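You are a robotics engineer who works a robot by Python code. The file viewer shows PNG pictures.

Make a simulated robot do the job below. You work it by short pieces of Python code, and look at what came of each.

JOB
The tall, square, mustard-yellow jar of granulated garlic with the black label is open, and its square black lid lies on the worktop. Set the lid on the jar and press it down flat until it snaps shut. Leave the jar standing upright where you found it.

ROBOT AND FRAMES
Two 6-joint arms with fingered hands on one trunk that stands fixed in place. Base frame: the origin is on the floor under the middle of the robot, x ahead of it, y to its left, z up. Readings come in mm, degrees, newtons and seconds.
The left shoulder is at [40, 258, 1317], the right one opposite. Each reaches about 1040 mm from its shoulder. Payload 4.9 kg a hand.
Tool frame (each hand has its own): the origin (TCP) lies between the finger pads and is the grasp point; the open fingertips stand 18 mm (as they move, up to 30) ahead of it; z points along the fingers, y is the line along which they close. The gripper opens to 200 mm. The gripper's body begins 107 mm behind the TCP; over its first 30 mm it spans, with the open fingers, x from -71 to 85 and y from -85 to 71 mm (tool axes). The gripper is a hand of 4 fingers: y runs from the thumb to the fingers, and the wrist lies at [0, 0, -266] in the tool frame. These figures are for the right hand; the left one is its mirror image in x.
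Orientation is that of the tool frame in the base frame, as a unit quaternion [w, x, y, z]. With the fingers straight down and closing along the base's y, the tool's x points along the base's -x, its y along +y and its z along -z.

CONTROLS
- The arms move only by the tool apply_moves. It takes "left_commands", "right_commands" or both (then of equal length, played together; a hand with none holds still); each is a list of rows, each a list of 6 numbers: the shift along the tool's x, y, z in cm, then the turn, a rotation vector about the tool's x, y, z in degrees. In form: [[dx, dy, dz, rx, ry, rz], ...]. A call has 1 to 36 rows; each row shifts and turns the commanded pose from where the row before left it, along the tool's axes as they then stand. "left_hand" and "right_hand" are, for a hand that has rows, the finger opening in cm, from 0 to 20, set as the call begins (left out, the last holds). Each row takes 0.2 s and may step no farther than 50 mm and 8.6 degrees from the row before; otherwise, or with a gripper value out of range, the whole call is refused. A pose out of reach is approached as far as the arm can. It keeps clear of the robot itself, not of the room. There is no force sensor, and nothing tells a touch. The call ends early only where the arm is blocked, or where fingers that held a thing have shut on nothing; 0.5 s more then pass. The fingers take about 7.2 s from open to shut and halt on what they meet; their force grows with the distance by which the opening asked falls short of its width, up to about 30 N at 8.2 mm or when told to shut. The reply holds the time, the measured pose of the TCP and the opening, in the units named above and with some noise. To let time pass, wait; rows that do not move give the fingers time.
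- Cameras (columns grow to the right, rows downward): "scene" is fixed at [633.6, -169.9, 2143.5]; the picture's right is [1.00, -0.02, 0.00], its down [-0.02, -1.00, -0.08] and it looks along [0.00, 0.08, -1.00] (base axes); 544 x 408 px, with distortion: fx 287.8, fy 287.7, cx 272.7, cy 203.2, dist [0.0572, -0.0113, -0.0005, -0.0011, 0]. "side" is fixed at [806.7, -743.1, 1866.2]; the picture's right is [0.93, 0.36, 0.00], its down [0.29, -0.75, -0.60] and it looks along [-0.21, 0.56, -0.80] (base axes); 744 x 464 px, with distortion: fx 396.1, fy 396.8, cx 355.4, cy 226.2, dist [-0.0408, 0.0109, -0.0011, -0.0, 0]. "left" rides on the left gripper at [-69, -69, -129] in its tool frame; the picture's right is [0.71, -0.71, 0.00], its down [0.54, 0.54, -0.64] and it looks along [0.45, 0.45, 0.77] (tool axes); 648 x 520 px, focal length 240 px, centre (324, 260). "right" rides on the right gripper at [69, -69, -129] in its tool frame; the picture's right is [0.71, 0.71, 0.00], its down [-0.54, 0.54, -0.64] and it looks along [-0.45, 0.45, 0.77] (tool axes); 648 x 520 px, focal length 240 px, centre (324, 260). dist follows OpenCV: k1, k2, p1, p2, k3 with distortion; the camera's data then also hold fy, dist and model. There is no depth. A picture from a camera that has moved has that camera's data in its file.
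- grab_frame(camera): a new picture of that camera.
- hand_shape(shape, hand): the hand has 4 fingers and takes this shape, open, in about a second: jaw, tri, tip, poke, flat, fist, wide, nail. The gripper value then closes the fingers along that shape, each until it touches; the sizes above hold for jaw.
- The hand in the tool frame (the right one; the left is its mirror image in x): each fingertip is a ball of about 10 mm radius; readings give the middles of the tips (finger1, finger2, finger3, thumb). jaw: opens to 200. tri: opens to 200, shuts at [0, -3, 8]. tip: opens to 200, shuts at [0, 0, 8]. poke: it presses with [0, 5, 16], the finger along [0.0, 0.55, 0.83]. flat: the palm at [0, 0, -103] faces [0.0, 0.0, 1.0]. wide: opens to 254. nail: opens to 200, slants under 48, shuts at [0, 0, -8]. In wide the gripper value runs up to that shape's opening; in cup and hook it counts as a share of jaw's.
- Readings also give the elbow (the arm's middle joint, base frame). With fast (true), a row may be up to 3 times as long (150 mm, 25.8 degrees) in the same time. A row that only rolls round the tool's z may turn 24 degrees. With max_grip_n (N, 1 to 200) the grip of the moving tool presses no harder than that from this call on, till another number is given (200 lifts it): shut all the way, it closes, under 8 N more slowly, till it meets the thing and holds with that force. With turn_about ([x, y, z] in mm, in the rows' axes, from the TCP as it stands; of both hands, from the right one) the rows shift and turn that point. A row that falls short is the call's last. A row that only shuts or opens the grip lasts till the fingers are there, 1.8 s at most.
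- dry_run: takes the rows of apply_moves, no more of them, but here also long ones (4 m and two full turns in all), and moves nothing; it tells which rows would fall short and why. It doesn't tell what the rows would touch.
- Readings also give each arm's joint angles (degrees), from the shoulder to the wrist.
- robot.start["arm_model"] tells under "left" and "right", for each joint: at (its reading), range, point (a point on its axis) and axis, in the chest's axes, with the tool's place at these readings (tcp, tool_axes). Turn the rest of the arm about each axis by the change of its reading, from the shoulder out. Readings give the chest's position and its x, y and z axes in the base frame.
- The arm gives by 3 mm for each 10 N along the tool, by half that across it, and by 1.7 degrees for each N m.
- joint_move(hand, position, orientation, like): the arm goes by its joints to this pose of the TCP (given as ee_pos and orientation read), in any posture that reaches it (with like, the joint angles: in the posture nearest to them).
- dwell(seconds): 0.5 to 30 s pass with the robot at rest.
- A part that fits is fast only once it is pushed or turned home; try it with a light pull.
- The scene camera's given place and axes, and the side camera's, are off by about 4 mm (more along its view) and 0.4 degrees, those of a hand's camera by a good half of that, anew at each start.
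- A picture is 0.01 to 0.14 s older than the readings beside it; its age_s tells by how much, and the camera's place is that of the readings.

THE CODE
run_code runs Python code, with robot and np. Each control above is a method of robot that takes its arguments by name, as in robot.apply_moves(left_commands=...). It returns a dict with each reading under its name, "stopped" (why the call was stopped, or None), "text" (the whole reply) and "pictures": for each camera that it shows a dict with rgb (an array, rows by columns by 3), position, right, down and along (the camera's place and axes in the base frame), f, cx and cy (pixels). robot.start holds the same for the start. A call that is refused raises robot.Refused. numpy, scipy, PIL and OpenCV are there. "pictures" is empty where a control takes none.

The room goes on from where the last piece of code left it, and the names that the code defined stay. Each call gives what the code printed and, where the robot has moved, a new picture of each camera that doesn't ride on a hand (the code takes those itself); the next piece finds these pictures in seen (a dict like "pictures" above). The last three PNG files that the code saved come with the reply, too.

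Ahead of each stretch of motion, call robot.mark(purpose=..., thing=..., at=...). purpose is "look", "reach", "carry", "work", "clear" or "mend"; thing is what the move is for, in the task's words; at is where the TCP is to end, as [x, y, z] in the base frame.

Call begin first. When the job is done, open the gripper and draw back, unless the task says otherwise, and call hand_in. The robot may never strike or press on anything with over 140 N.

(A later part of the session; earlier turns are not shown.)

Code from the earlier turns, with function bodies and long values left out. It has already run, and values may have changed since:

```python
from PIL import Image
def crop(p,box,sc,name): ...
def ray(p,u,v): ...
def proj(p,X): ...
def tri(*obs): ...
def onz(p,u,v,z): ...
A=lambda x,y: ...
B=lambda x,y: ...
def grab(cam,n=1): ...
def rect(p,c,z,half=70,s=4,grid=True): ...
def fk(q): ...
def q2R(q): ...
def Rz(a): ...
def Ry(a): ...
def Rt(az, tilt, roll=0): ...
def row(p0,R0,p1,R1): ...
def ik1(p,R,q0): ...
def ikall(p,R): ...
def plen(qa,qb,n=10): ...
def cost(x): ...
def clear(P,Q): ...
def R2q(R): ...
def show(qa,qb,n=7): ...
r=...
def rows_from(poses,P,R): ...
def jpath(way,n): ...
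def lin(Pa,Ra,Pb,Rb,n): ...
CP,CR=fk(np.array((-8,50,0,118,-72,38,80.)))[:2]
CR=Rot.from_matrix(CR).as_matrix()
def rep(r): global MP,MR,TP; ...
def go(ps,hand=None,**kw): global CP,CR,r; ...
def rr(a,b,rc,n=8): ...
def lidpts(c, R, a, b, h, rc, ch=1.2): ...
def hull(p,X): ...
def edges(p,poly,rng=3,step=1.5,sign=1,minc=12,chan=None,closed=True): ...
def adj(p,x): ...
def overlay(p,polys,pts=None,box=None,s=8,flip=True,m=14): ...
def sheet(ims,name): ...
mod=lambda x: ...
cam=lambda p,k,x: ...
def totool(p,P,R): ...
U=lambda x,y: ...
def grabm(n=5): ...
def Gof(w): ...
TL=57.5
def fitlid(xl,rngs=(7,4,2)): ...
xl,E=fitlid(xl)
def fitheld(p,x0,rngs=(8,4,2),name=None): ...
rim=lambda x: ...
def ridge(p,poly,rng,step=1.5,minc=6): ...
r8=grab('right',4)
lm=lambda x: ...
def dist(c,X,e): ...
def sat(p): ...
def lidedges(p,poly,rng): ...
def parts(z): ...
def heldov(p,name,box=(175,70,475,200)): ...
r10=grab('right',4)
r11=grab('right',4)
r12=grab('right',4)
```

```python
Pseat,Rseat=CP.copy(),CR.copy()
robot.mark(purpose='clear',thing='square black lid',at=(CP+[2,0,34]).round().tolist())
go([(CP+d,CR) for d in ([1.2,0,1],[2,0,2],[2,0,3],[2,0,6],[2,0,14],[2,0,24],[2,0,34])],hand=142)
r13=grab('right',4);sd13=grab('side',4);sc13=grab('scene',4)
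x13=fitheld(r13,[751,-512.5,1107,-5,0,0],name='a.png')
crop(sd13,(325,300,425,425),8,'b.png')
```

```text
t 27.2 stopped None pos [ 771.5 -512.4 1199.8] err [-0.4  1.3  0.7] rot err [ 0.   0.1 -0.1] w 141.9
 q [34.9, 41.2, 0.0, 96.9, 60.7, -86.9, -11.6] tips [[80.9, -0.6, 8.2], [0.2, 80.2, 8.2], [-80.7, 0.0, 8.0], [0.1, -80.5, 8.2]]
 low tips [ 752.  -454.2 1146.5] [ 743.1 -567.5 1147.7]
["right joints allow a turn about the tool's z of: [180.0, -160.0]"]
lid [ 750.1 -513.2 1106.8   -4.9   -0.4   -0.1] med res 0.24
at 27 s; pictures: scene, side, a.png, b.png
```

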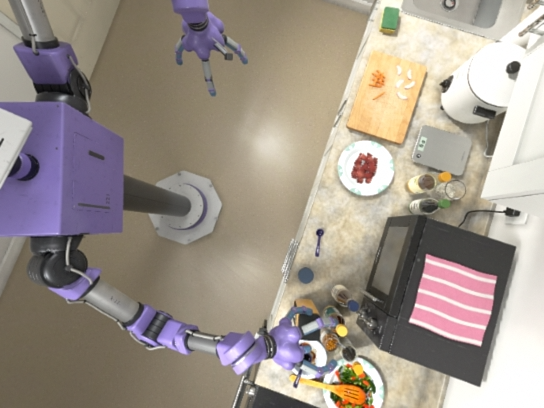

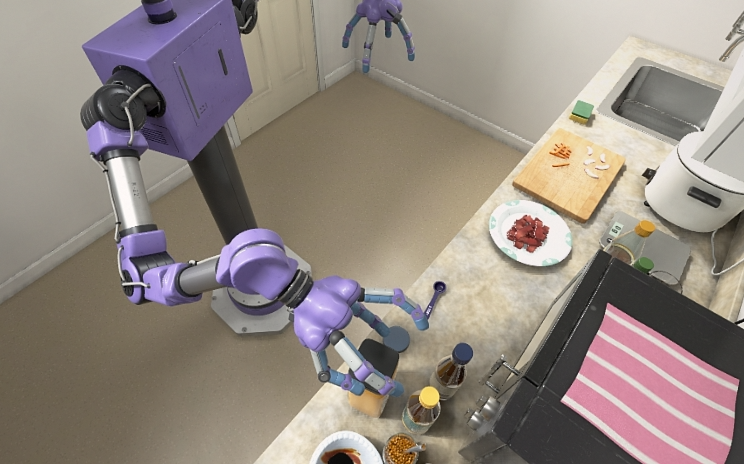

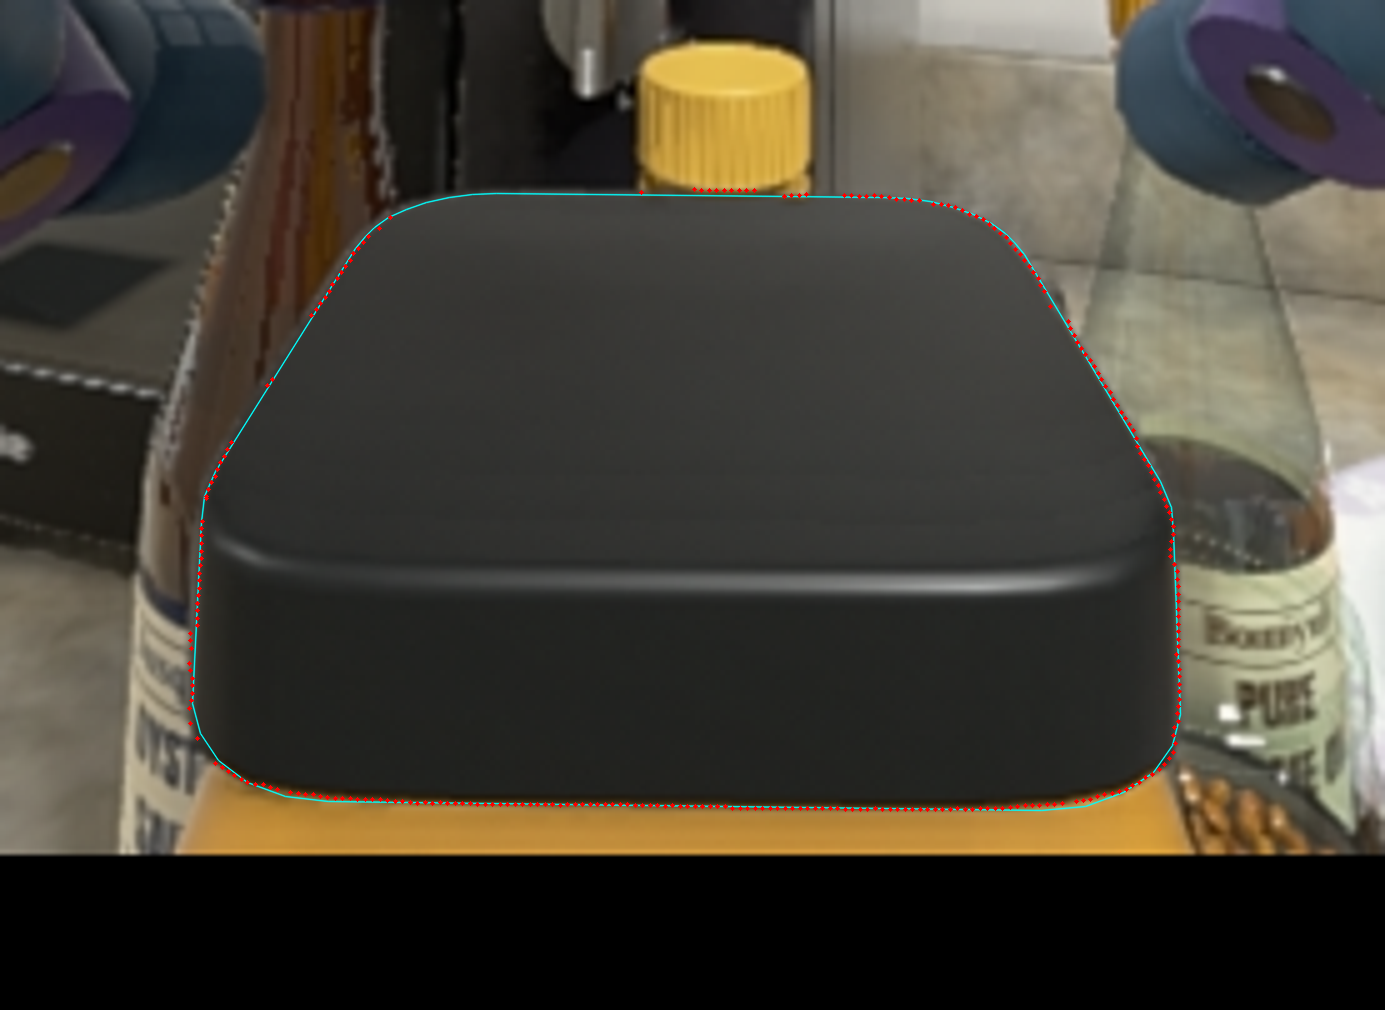

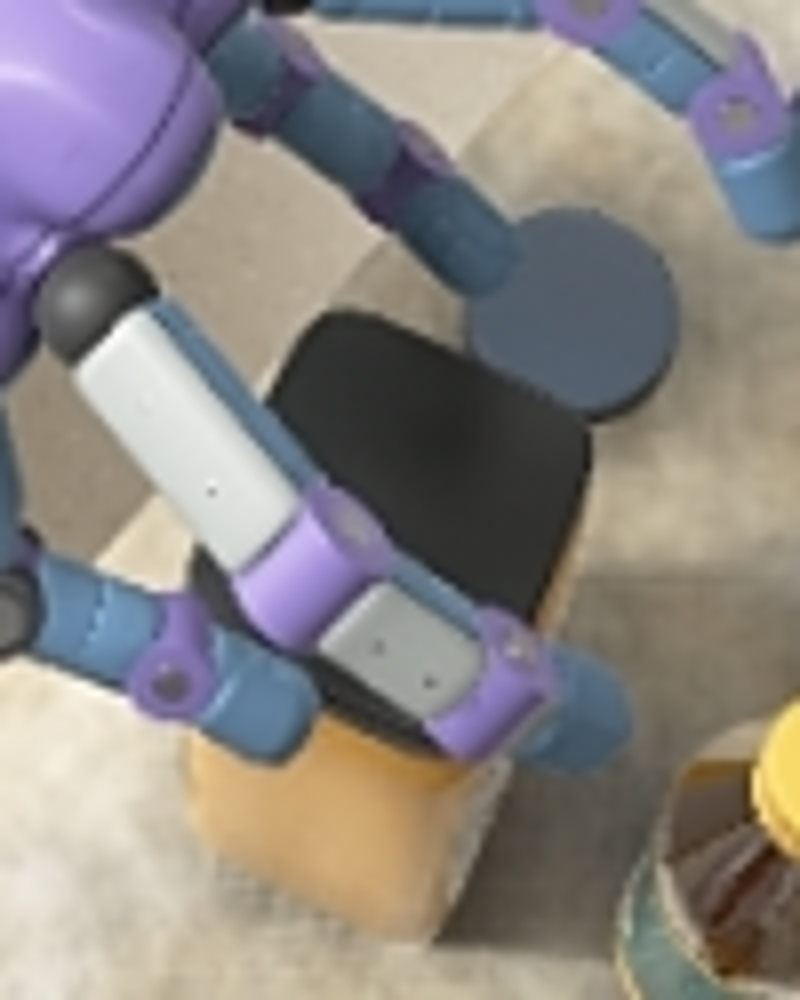

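```python
JC=np.array([750.5,-513.]);ZT=1122.
def turnpath(roll,n=20):
    ps=[];low=[]
    for i in range(1,n+1):
        s=i/n;e=np.sin(s*np.pi/2)*.5+.5*s
        R=Rt(-5,TL*(1-e),roll*s*s*(3-2*s))
        P=CP+(np.r_[JC,ZT+18+10]-CP)*s;ps.append((P,R))
        w=max(36,142-26*max(0,i*.2-.3))/2+10
        low.append(min((P+R@np.array(t))[2] for t in [(w,0,8),(0,w,8),(-w,0,8),(0,-w,8)])-10-ZT)
    return ps,np.array(low)
ok=None
for roll in (45,-45):
    ps,low=turnpath(roll);t=robot.dry_run(right_commands=rows_from(ps+[(np.r_[JC,1115],ps[-1][1]),(np.r_[JC,1170],ps[-1][1])],CP,CR))['text'];print(roll,low,t,ps[-1][1]@[70,-70,0])
    if ok is None and t.startswith('every') and low.min()>8: ok=ps
robot.mark(purpose='reach',thing='square black lid',at=[750.5,-513,1140])
go(ok,hand=36,max_grip_n=200)
r14=grab('right',4);sd14=grab('side',4);sc14=grab('scene',4)
Image.fromarray(r14['rgb']).rotate(180).resize((1296,1040),Image.BICUBIC).save('a.png')
x14=fitheld(r14,x13,name='c.png');print(totool(r14,CP,CR)['position'])
crop(sd14,(325,300,425,425),8,'b.png')
```

```text
45 [13.4 12.8 12.8 12.7 12.7 12.7 12.9 13.2 13.6 14.1 14.5 14.9 15.1 15.1 14.9 14.5 13.8 12.8 11.5 10. ] every row is in reach
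right fingertips at the last pose, as now bent (base frame): [[757.0, -432.0, 1163.0], [829.0, -520.0, 1163.0], [743.0, -593.0, 1163.0], [670.0, -506.0, 1163.0]] [-63.6  75.8   0. ]
-45 [13.4 12.8 12.8 12.7 12.7 12.7 12.9 13.2 13.6 14.1 14.5 14.9 15.1 15.1 14.9 14.5 13.8 12.8 11.5 10. ] every row is in reach
right fingertips at the last pose, as now bent (base frame): [[669.0, -506.0, 1163.0], [757.0, -433.0, 1163.0], [829.0, -520.0, 1163.0], [743.0, -593.0, 1163.0]] [-75.8 -63.6   0. ]
t 31.6 stopped None pos [ 748.  -511.9 1151.5] err [-2.5  1.1  1.5] rot err [-0.1  0.2 -0.1] w 36.0
 q [80.7, 20.4, 0.0, 31.6, 64.1, -148.7, 47.0] tips [[28.0, -0.4, 8.2], [0.0, 27.5, 8.2], [-27.5, -0.1, 8.2], [-0.1, -26.4, 8.0]]
 low tips [ 750.1 -484.  1143.3] [ 721.7 -509.7 1143.6]
["right joints allow a turn about the tool's z of: [120.0, -220.0]"]
lid [ 753.2 -516.3 1103.    -4.9  -10.8   -3.2] med res 0.17
[  68.7  -71.  -130.8]
at 32 s; pictures: scene, side, a.png, c.png, b.png
```

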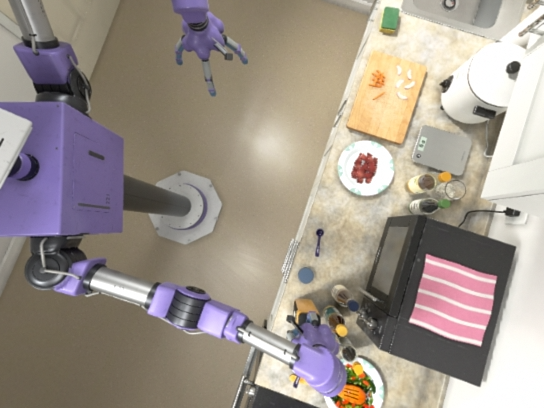

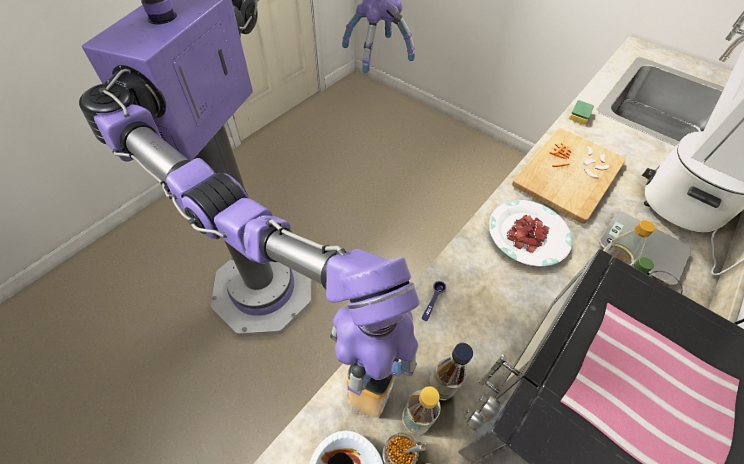

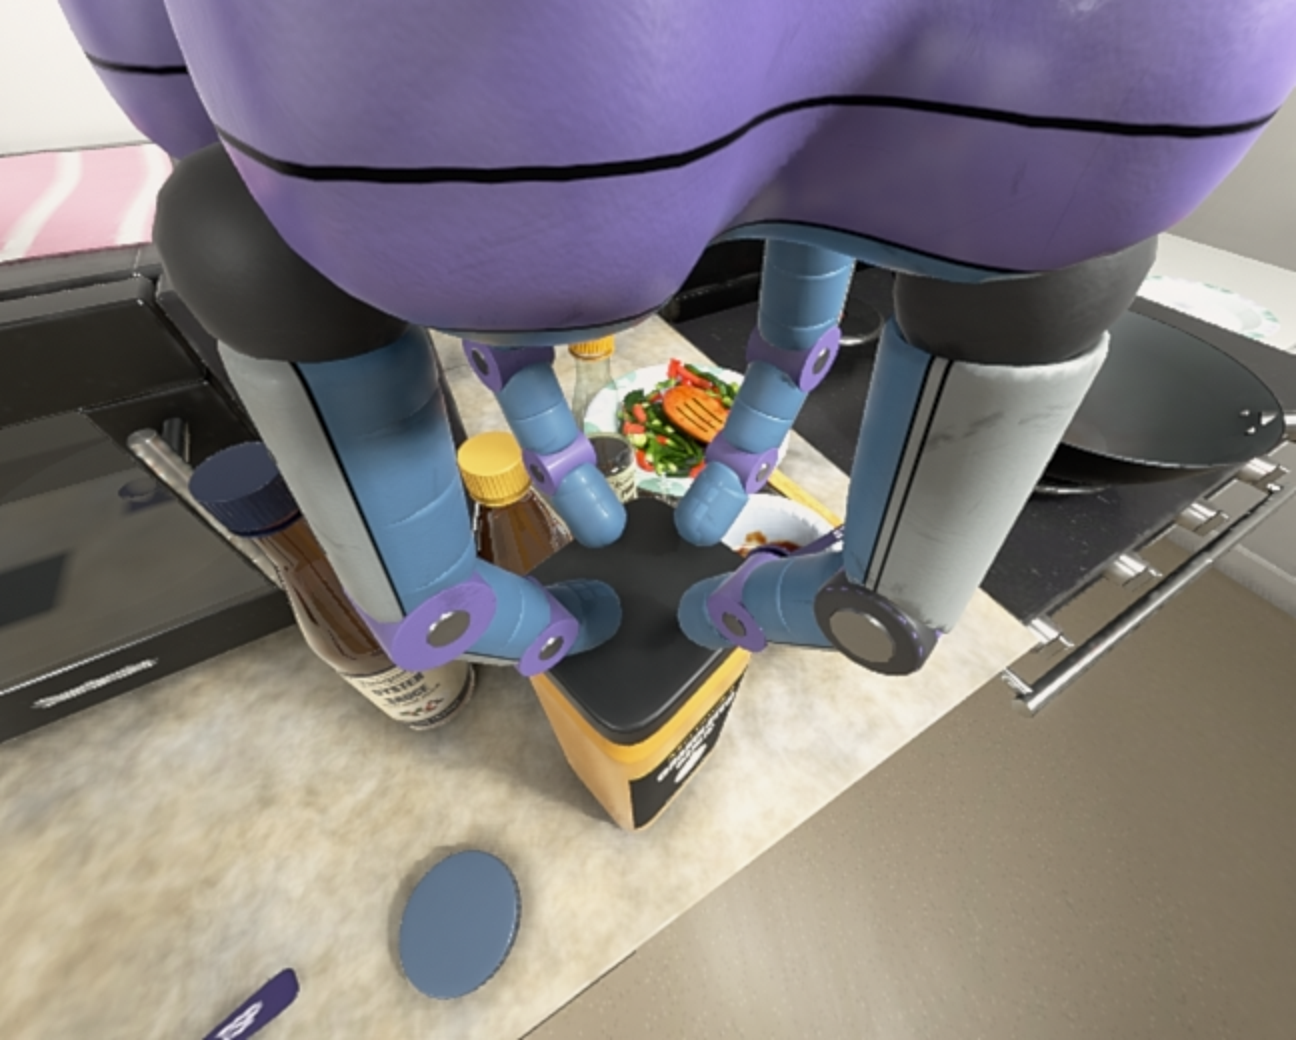

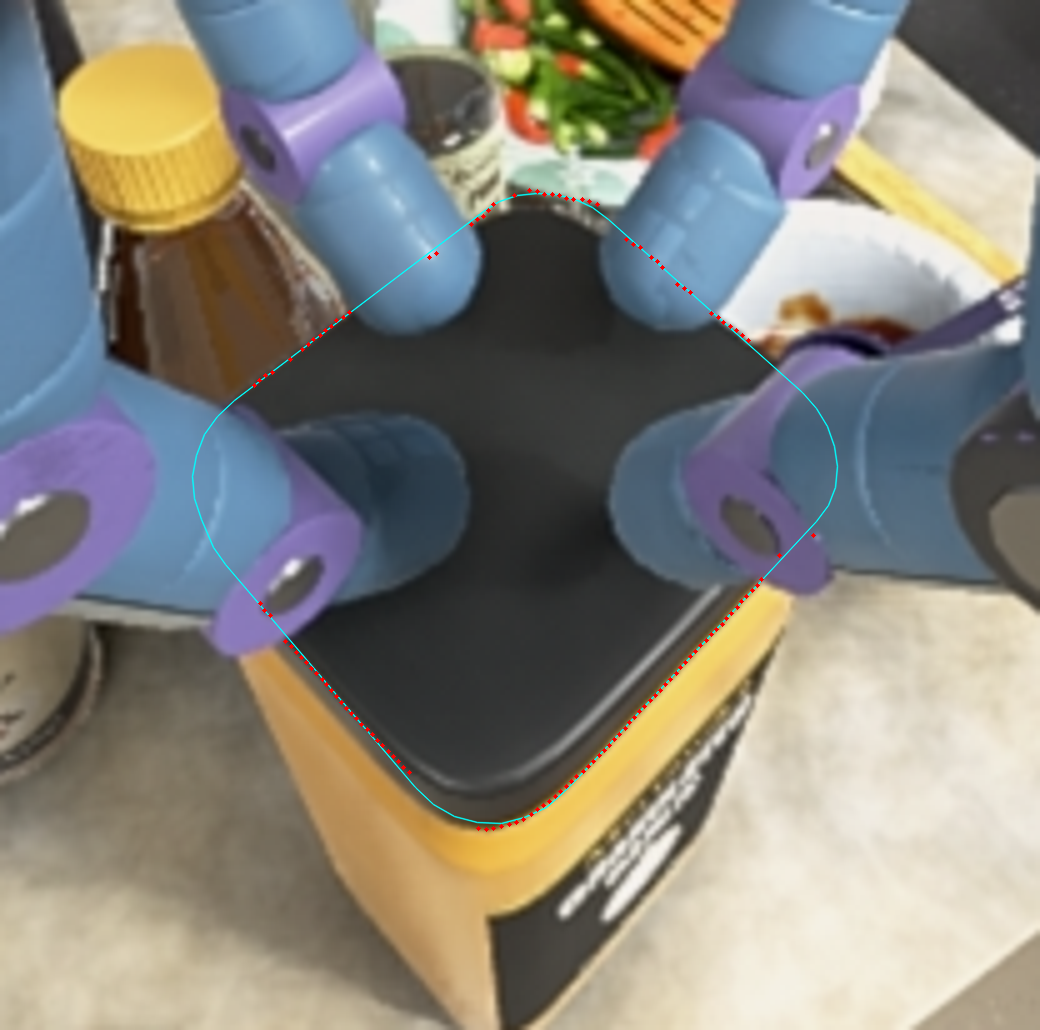

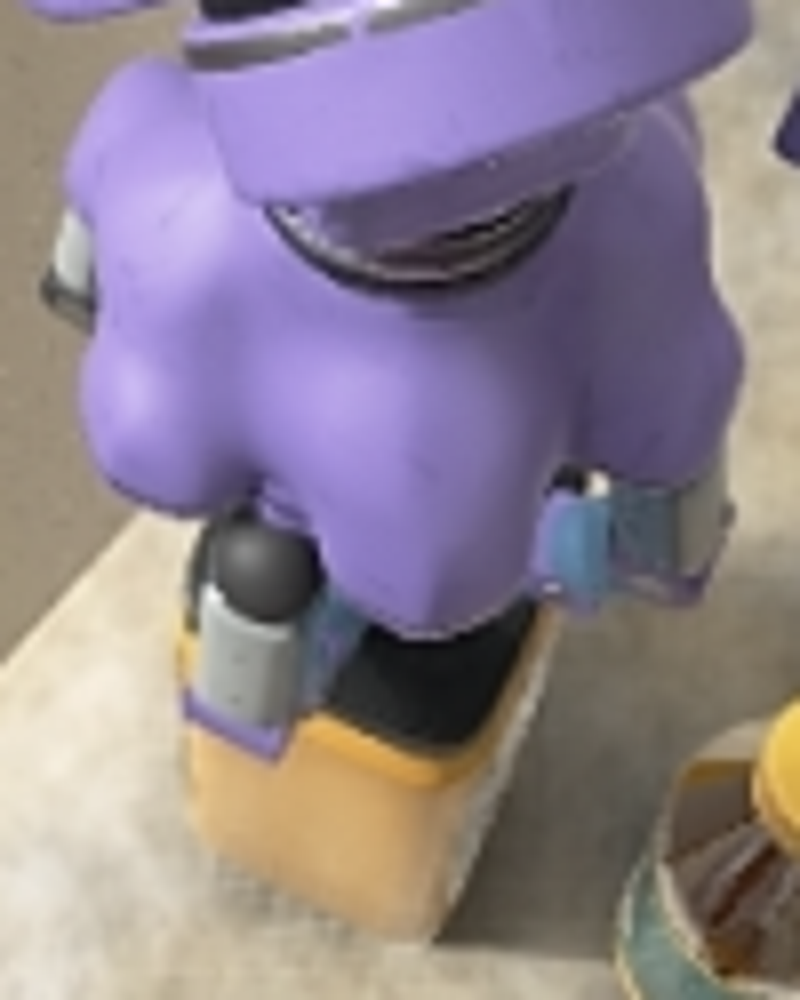

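```python
robot.mark(purpose='work',thing='square black lid',at=[751.5,-513.5,1128])
Rv=CR.copy()
go([([751.5,-513.5,zz],Rv) for zz in (1145,1141,1138,1135,1132,1130,1128,1128)])
r15=grab('right',4);sd15=grab('side',4);print(r15['position']-r14['position'],totool(r15,CP,CR)['position'])
def pair(ps,name,box=(250,95,400,300),s=5):
    sheet([Image.fromarray(p['rgb']).crop(box).resize(((box[2]-box[0])*s,(box[3]-box[1])*s),Image.BICUBIC).rotate(180) for p in ps],name)
pair([r14,r15],'a.png')
```

```text
t 33.7 stopped None pos [ 750.4 -514.7 1138.1] err [-1.1 -1.2 10.1] rot err [-0.2  0.1 -0.1] w 36.1
 q [80.2, 20.4, 0.0, 30.4, 61.1, -144.9, 43.9] tips [[28.0, -0.4, 8.2], [0.0, 27.5, 8.2], [-26.2, 0.2, 7.6], [-0.1, -26.4, 8.0]]
 low tips [ 752.5 -486.8 1129.8] [ 724.1 -512.5 1130.1]
["right joints allow a turn about the tool's z of: [120.0, -210.0]"]
[  1.   -0.6 -12.5] [  68.6  -70.9 -140.3]
at 34 s; pictures: scene, side, a.png
```

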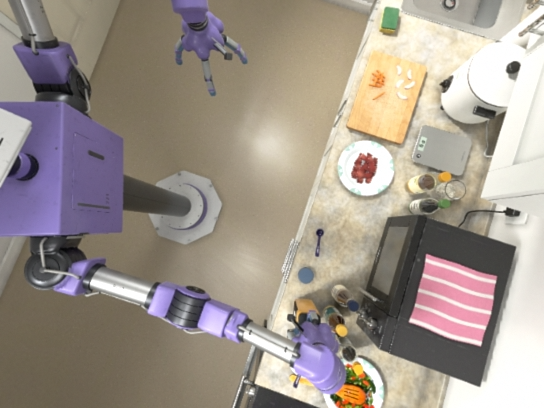

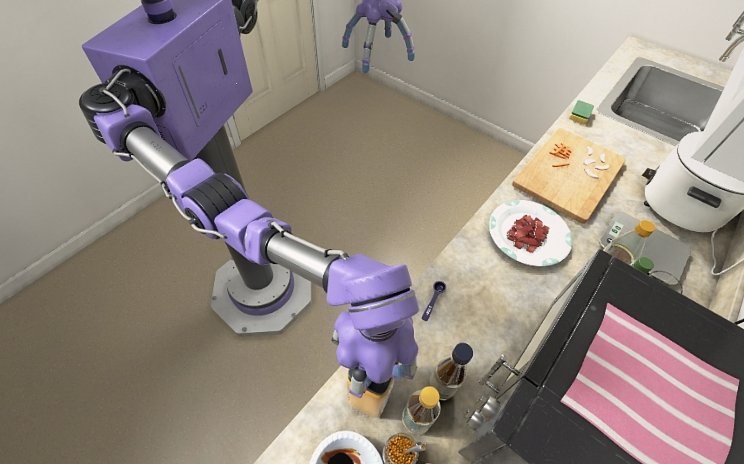

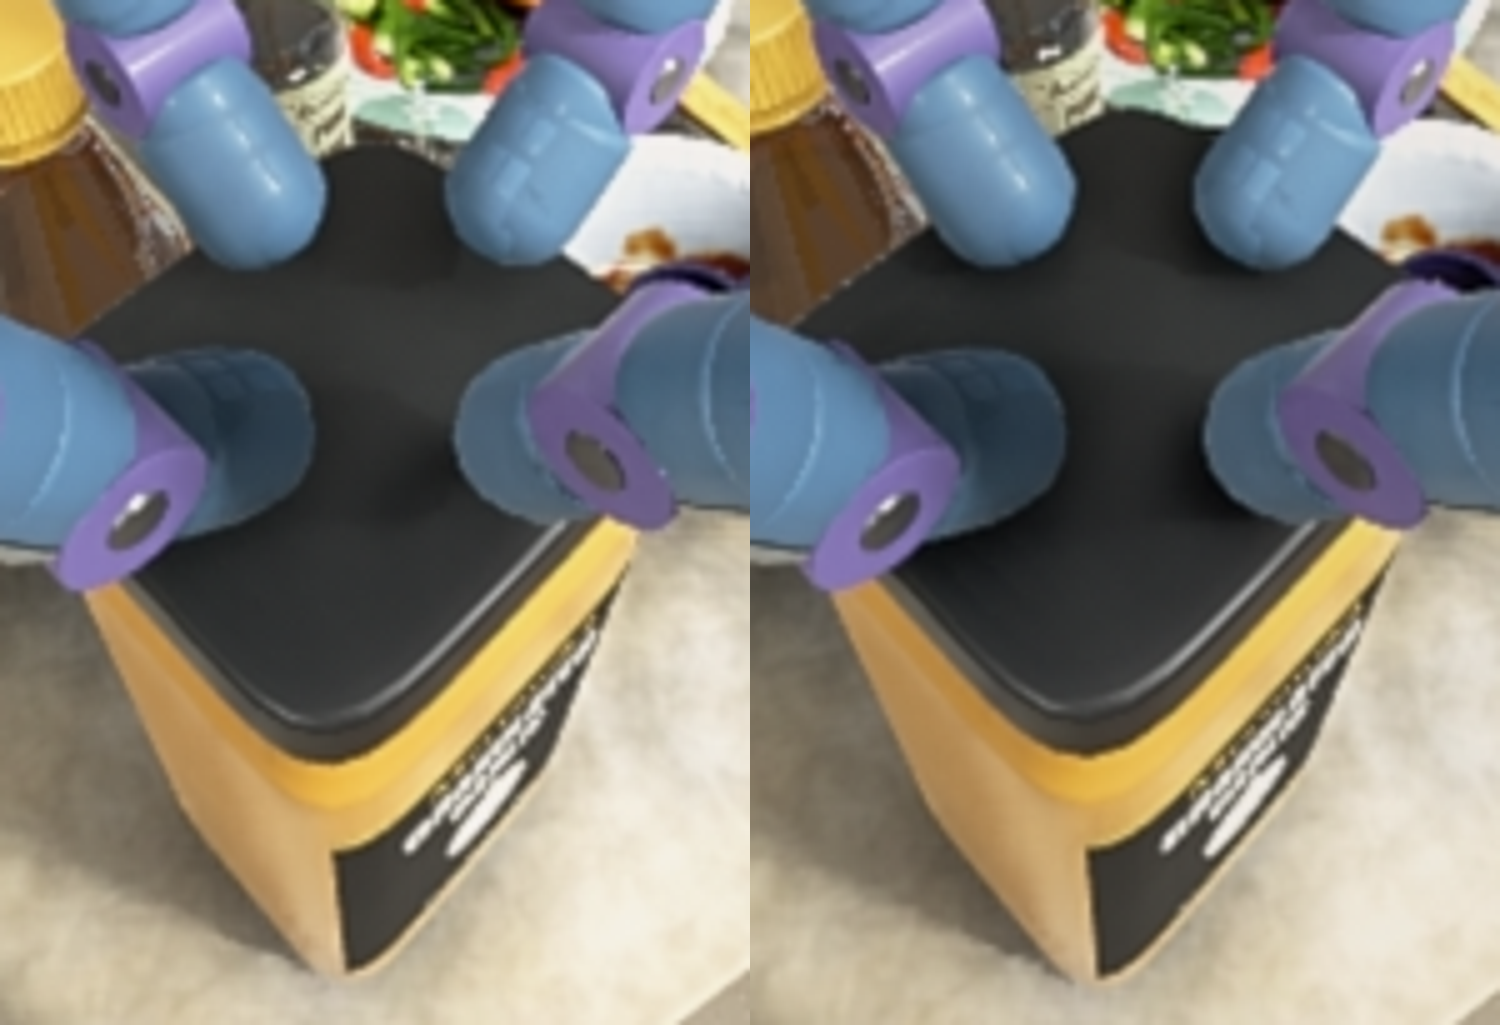

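```python
robot.mark(purpose='work',thing='square black lid',at=[751.5,-513.5,1121])
go([([751.5,-513.5,zz],Rv) for zz in (1125.5,1123,1121,1121)])
r16=grab('right',4);sd16=grab('side',4);print(r16['position']-r14['position'],totool(r16,CP,CR)['position'])
pair([r15,r16],'a.png')
d=np.abs(r16['rgb'].astype(int)-r15['rgb']).clip(0,63).astype(np.uint8)*4;Image.fromarray(d).rotate(180).save('b.png')
```

```text
t 34.6 stopped None pos [ 750.5 -514.5 1138.3] err [-1.  -1.  17.3] rot err [-0.2 -0.1 -0.1] w 35.5
 q [80.1, 20.4, 0.0, 30.6, 61.0, -144.7, 43.8] tips [[28.0, -0.4, 8.2], [0.2, 28.0, 8.2], [-26.2, 0.2, 7.6], [-0.1, -26.4, 8.0]]
 low tips [ 752.6 -486.6 1130. ] [ 724.2 -512.3 1130.3]
["right joints allow a turn about the tool's z of: [130.0, -210.0]"]
[ -0.5   1.  -14.2] [  70.   -72.6 -145.6]
at 35 s; pictures: scene, side, a.png, b.png
```

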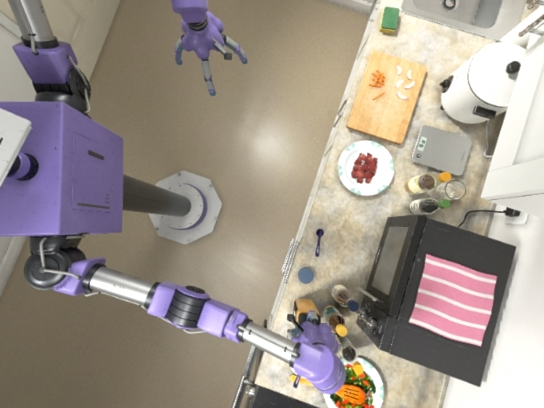

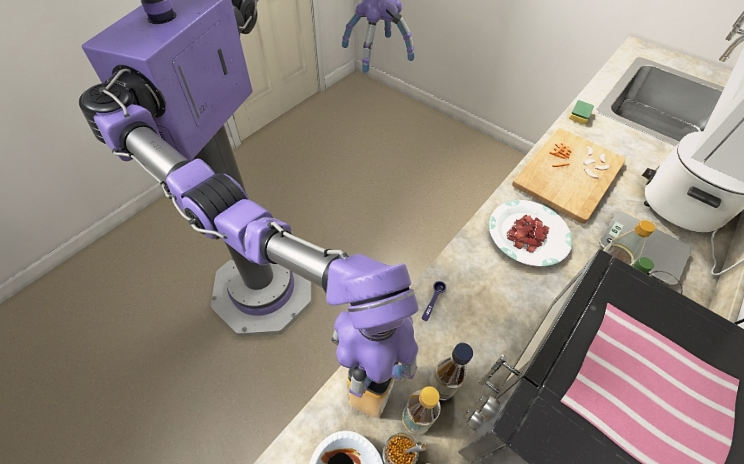

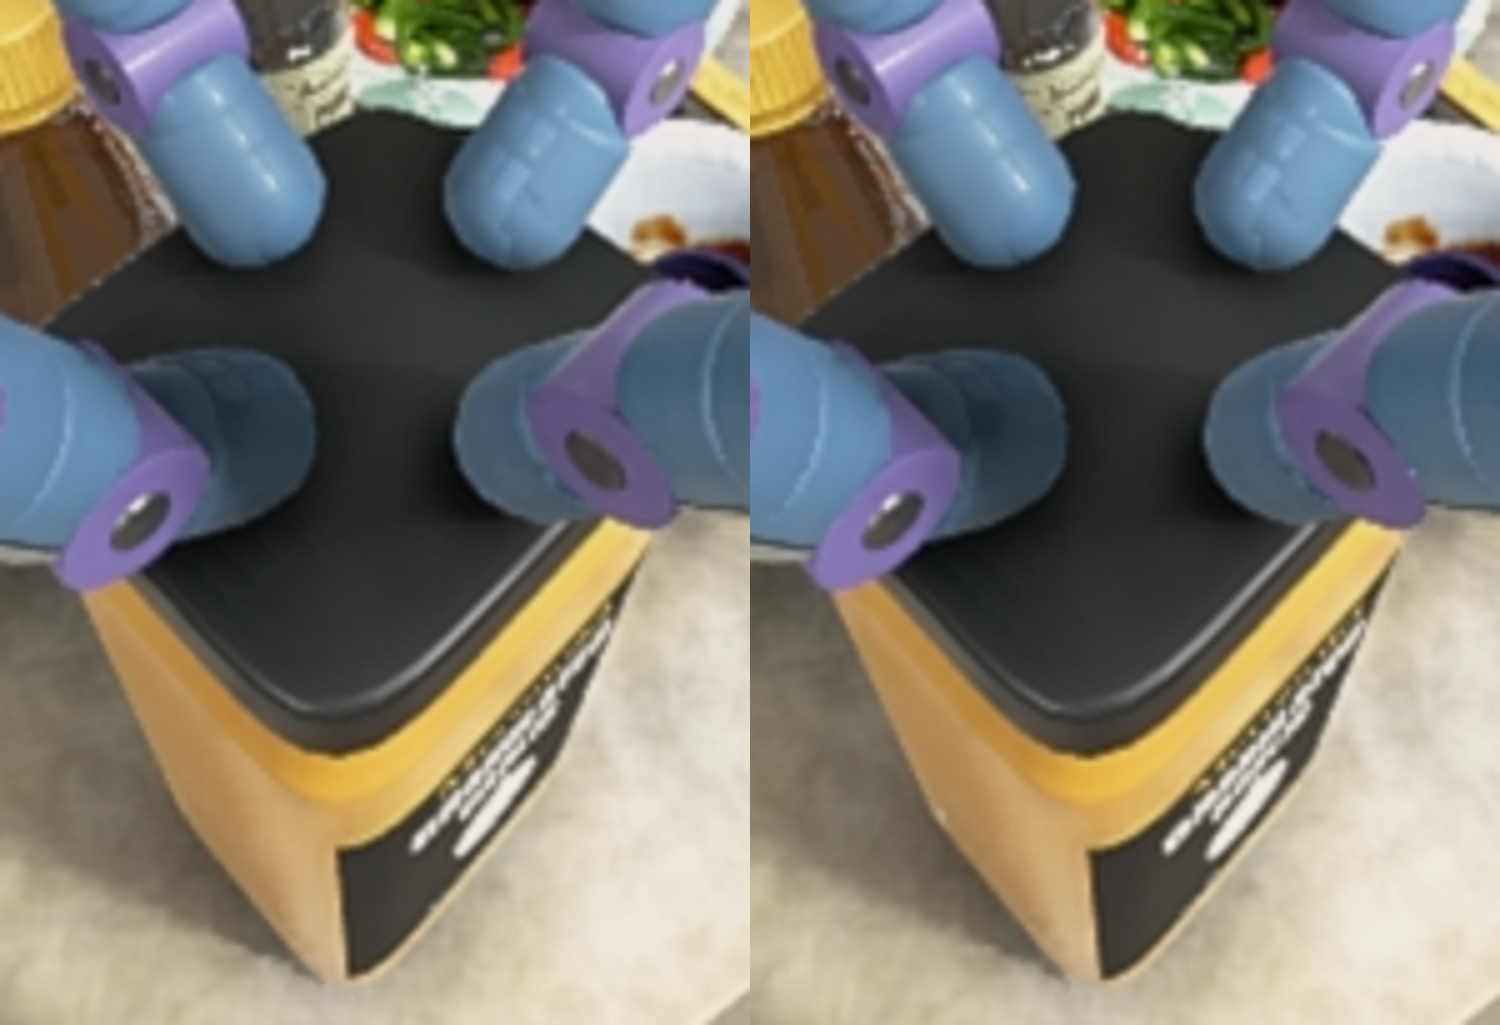

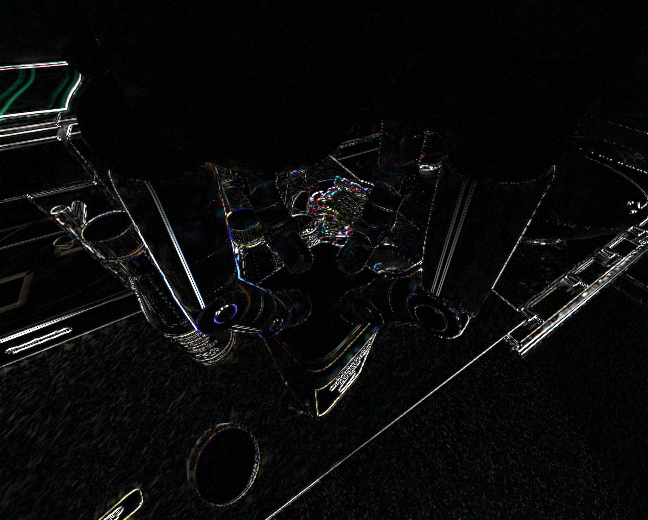

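```python
robot.mark(purpose='reach',thing='square black lid',at=[751.5,-513,1122])
go([([751.5,-513.5,zz],Rv) for zz in (1128,1136,1144)])
go([([751.5,-513,zz],Rv) for zz in (1145,1146,1146,1146,1146,1146,1146,1145,1144,1143,1142,1140,1136,1131,1126,1122)],hand=100)
r17=grab('right',4);sd17=grab('side',4);print(totool(r17,CP,CR)['position'])
c=cam(r17,0,xl)
overlay(r17,[hull(c,lm(np.r_[750.3,-513,1106.5,-5,0,0]))[0]],s=5,m=50).save('a.png')
```

```text
t 35.7 stopped None pos [ 751.  -510.8 1144.6] err [-0.5  2.7  0.6] rot err [-0.1  0.2 -0.1] w 36.1
 q [80.5, 20.2, 0.0, 30.9, 62.4, -146.6, 45.5] tips [[29.0, 0.5, 8.8], [0.4, 29.8, 9.1], [-28.2, 0.5, 8.3], [0.2, -27.7, 8.5]]
 low tips [ 754.  -482.  1135.8] [ 723.4 -508.1 1136.2]
["right joints allow a turn about the tool's z of: [120.0, -210.0]"]
t 39.4 stopped None pos [ 751.  -512.2 1123.3] err [-0.5  0.8  1.3] rot err [-0.1  0.2 -0.1] w 99.5
 q [77.9, 20.4, 0.0, 32.4, 61.7, -144.6, 44.1] tips [[60.3, -0.6, 8.3], [0.2, 59.8, 8.3], [-60.0, -0.3, 7.8], [0.1, -58.9, 7.7]]
 low tips [ 755.7 -452.1 1114.9] [ 692.3 -506.9 1115.8]
["right joints allow a turn about the tool's z of: [120.0, -210.0]"]
[  69.6  -71.1 -129.7]
at 39 s; pictures: scene, side, a.png
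```

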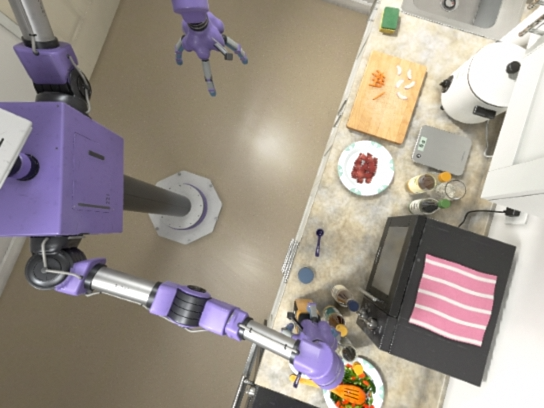

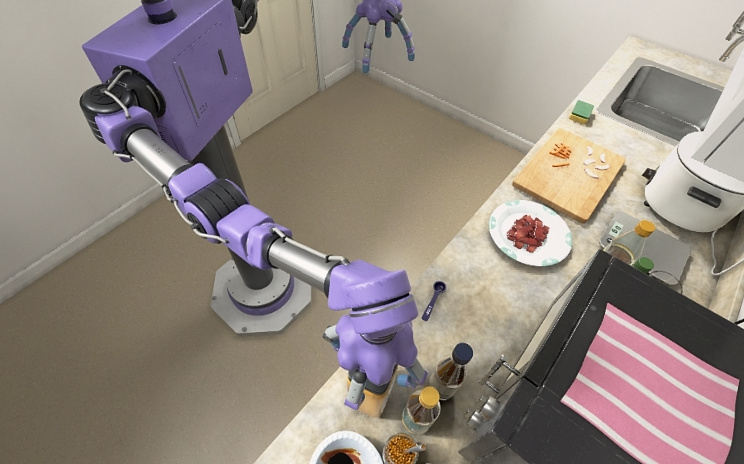

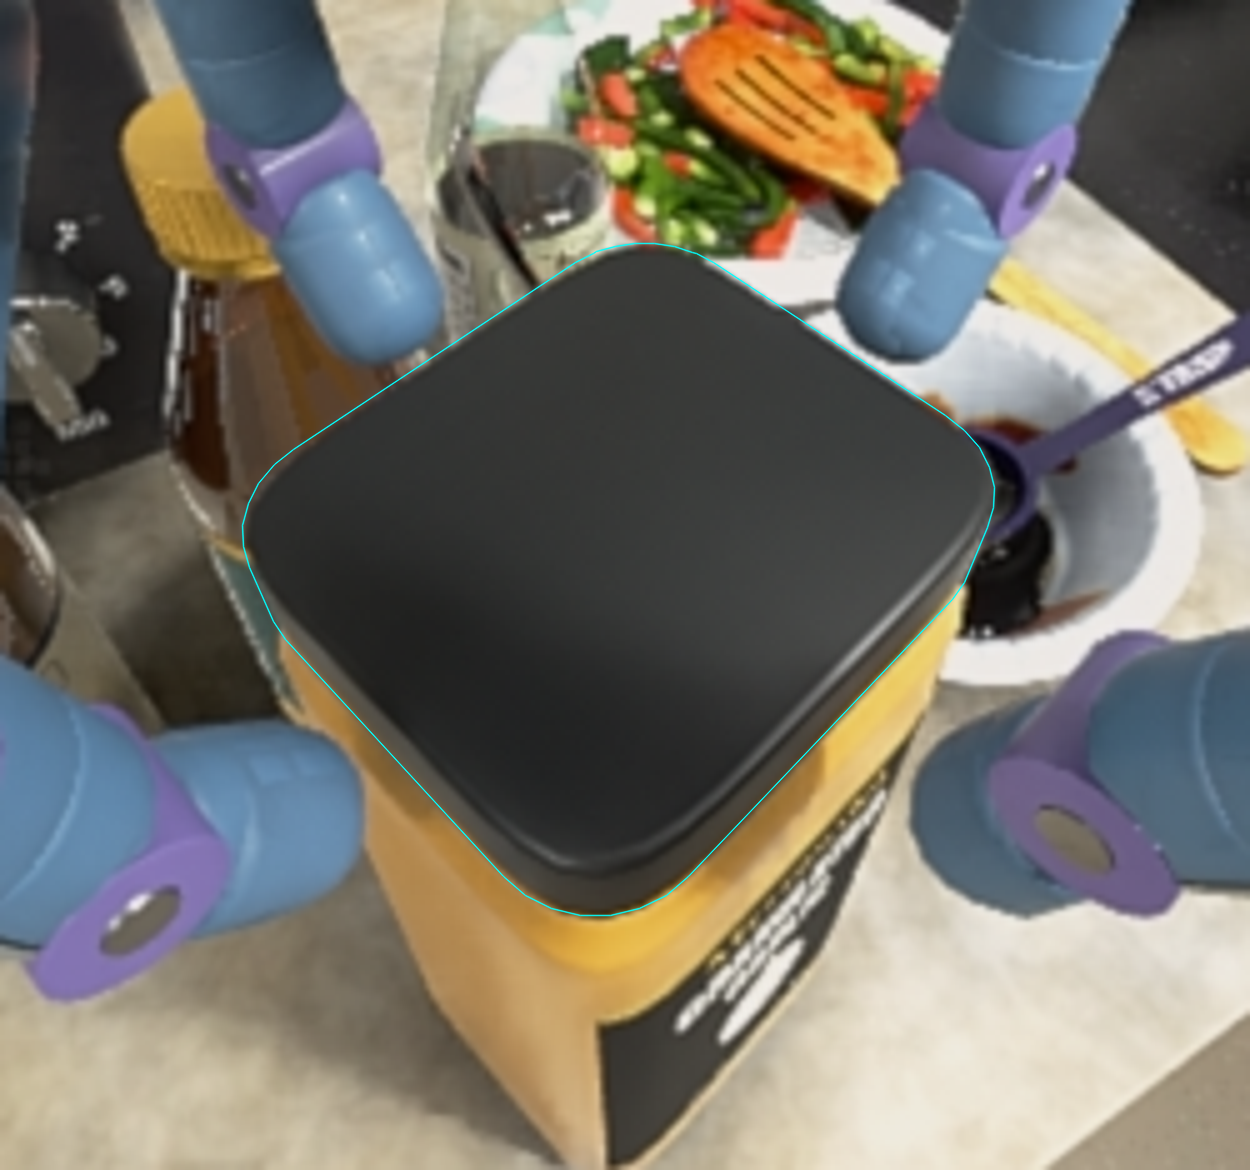

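```python
robot.mark(purpose='work',thing='square black lid',at=[751.5,-513.5,1127])
go([([751.5,-513.5,1121],Rv)]*7,hand=70,max_grip_n=5)
r18=grab('right',4);sd18=grab('side',4)
if r['right_gripper_width']<88:
    go([([751.5,-513.5,zz],Rv) for zz in (1123,1125,1127)])
    r19=grab('right',4);sd19=grab('side',4);print(r19['position']-r18['position'])
    pair([r18,r19],'a.png',box=(235,95,415,310))
    d=np.abs(r19['rgb'].astype(int)-r18['rgb']).clip(0,63).astype(np.uint8)*4;Image.fromarray(d).rotate(180).resize((1296,1040)).save('b.png')
    d=np.abs(sd19['rgb'].astype(int)-sd18['rgb']).clip(0,63).astype(np.uint8)*4
    sheet([Image.fromarray(a).crop((335,350,410,425)).resize((600,600),Image.BICUBIC) for a in (sd18['rgb'],sd19['rgb'],d)],'c.png')
```

```text
t 40.9 stopped None pos [ 750.6 -514.1 1121.1] err [-0.9 -0.6  0.1] rot err [-0.1  0.1 -0.1] w 80.9
 q [78.0, 20.5, 0.0, 32.3, 61.6, -144.4, 43.9] tips [[52.7, -1.2, 7.4], [0.7, 49.1, 8.0], [-50.7, -0.8, 7.8], [-0.1, -47.6, 6.6]]
 low tips [ 754.1 -461.5 1113.6] [ 703.2 -510.  1114.6]
["right joints allow a turn about the tool's z of: [120.0, -210.0]"]
t 42.0 stopped None pos [ 751.1 -512.6 1127.6] err [-0.4  0.9  0.6] rot err [-0.1  0.1 -0.1] w 80.8
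 q [78.6, 20.4, 0.0, 32.0, 61.9, -145.0, 44.3] tips [[52.7, -1.2, 7.4], [0.7, 49.1, 8.0], [-50.7, -0.8, 7.8], [-0.1, -47.6, 6.6]]
 low tips [ 754.6 -460.  1120.1] [ 703.7 -508.5 1121.1]
["right joints allow a turn about the tool's z of: [120.0, -210.0]"]
[-0.1  1.8  7.7]
at 42 s; pictures: scene, side, a.png, b.png, c.png
```

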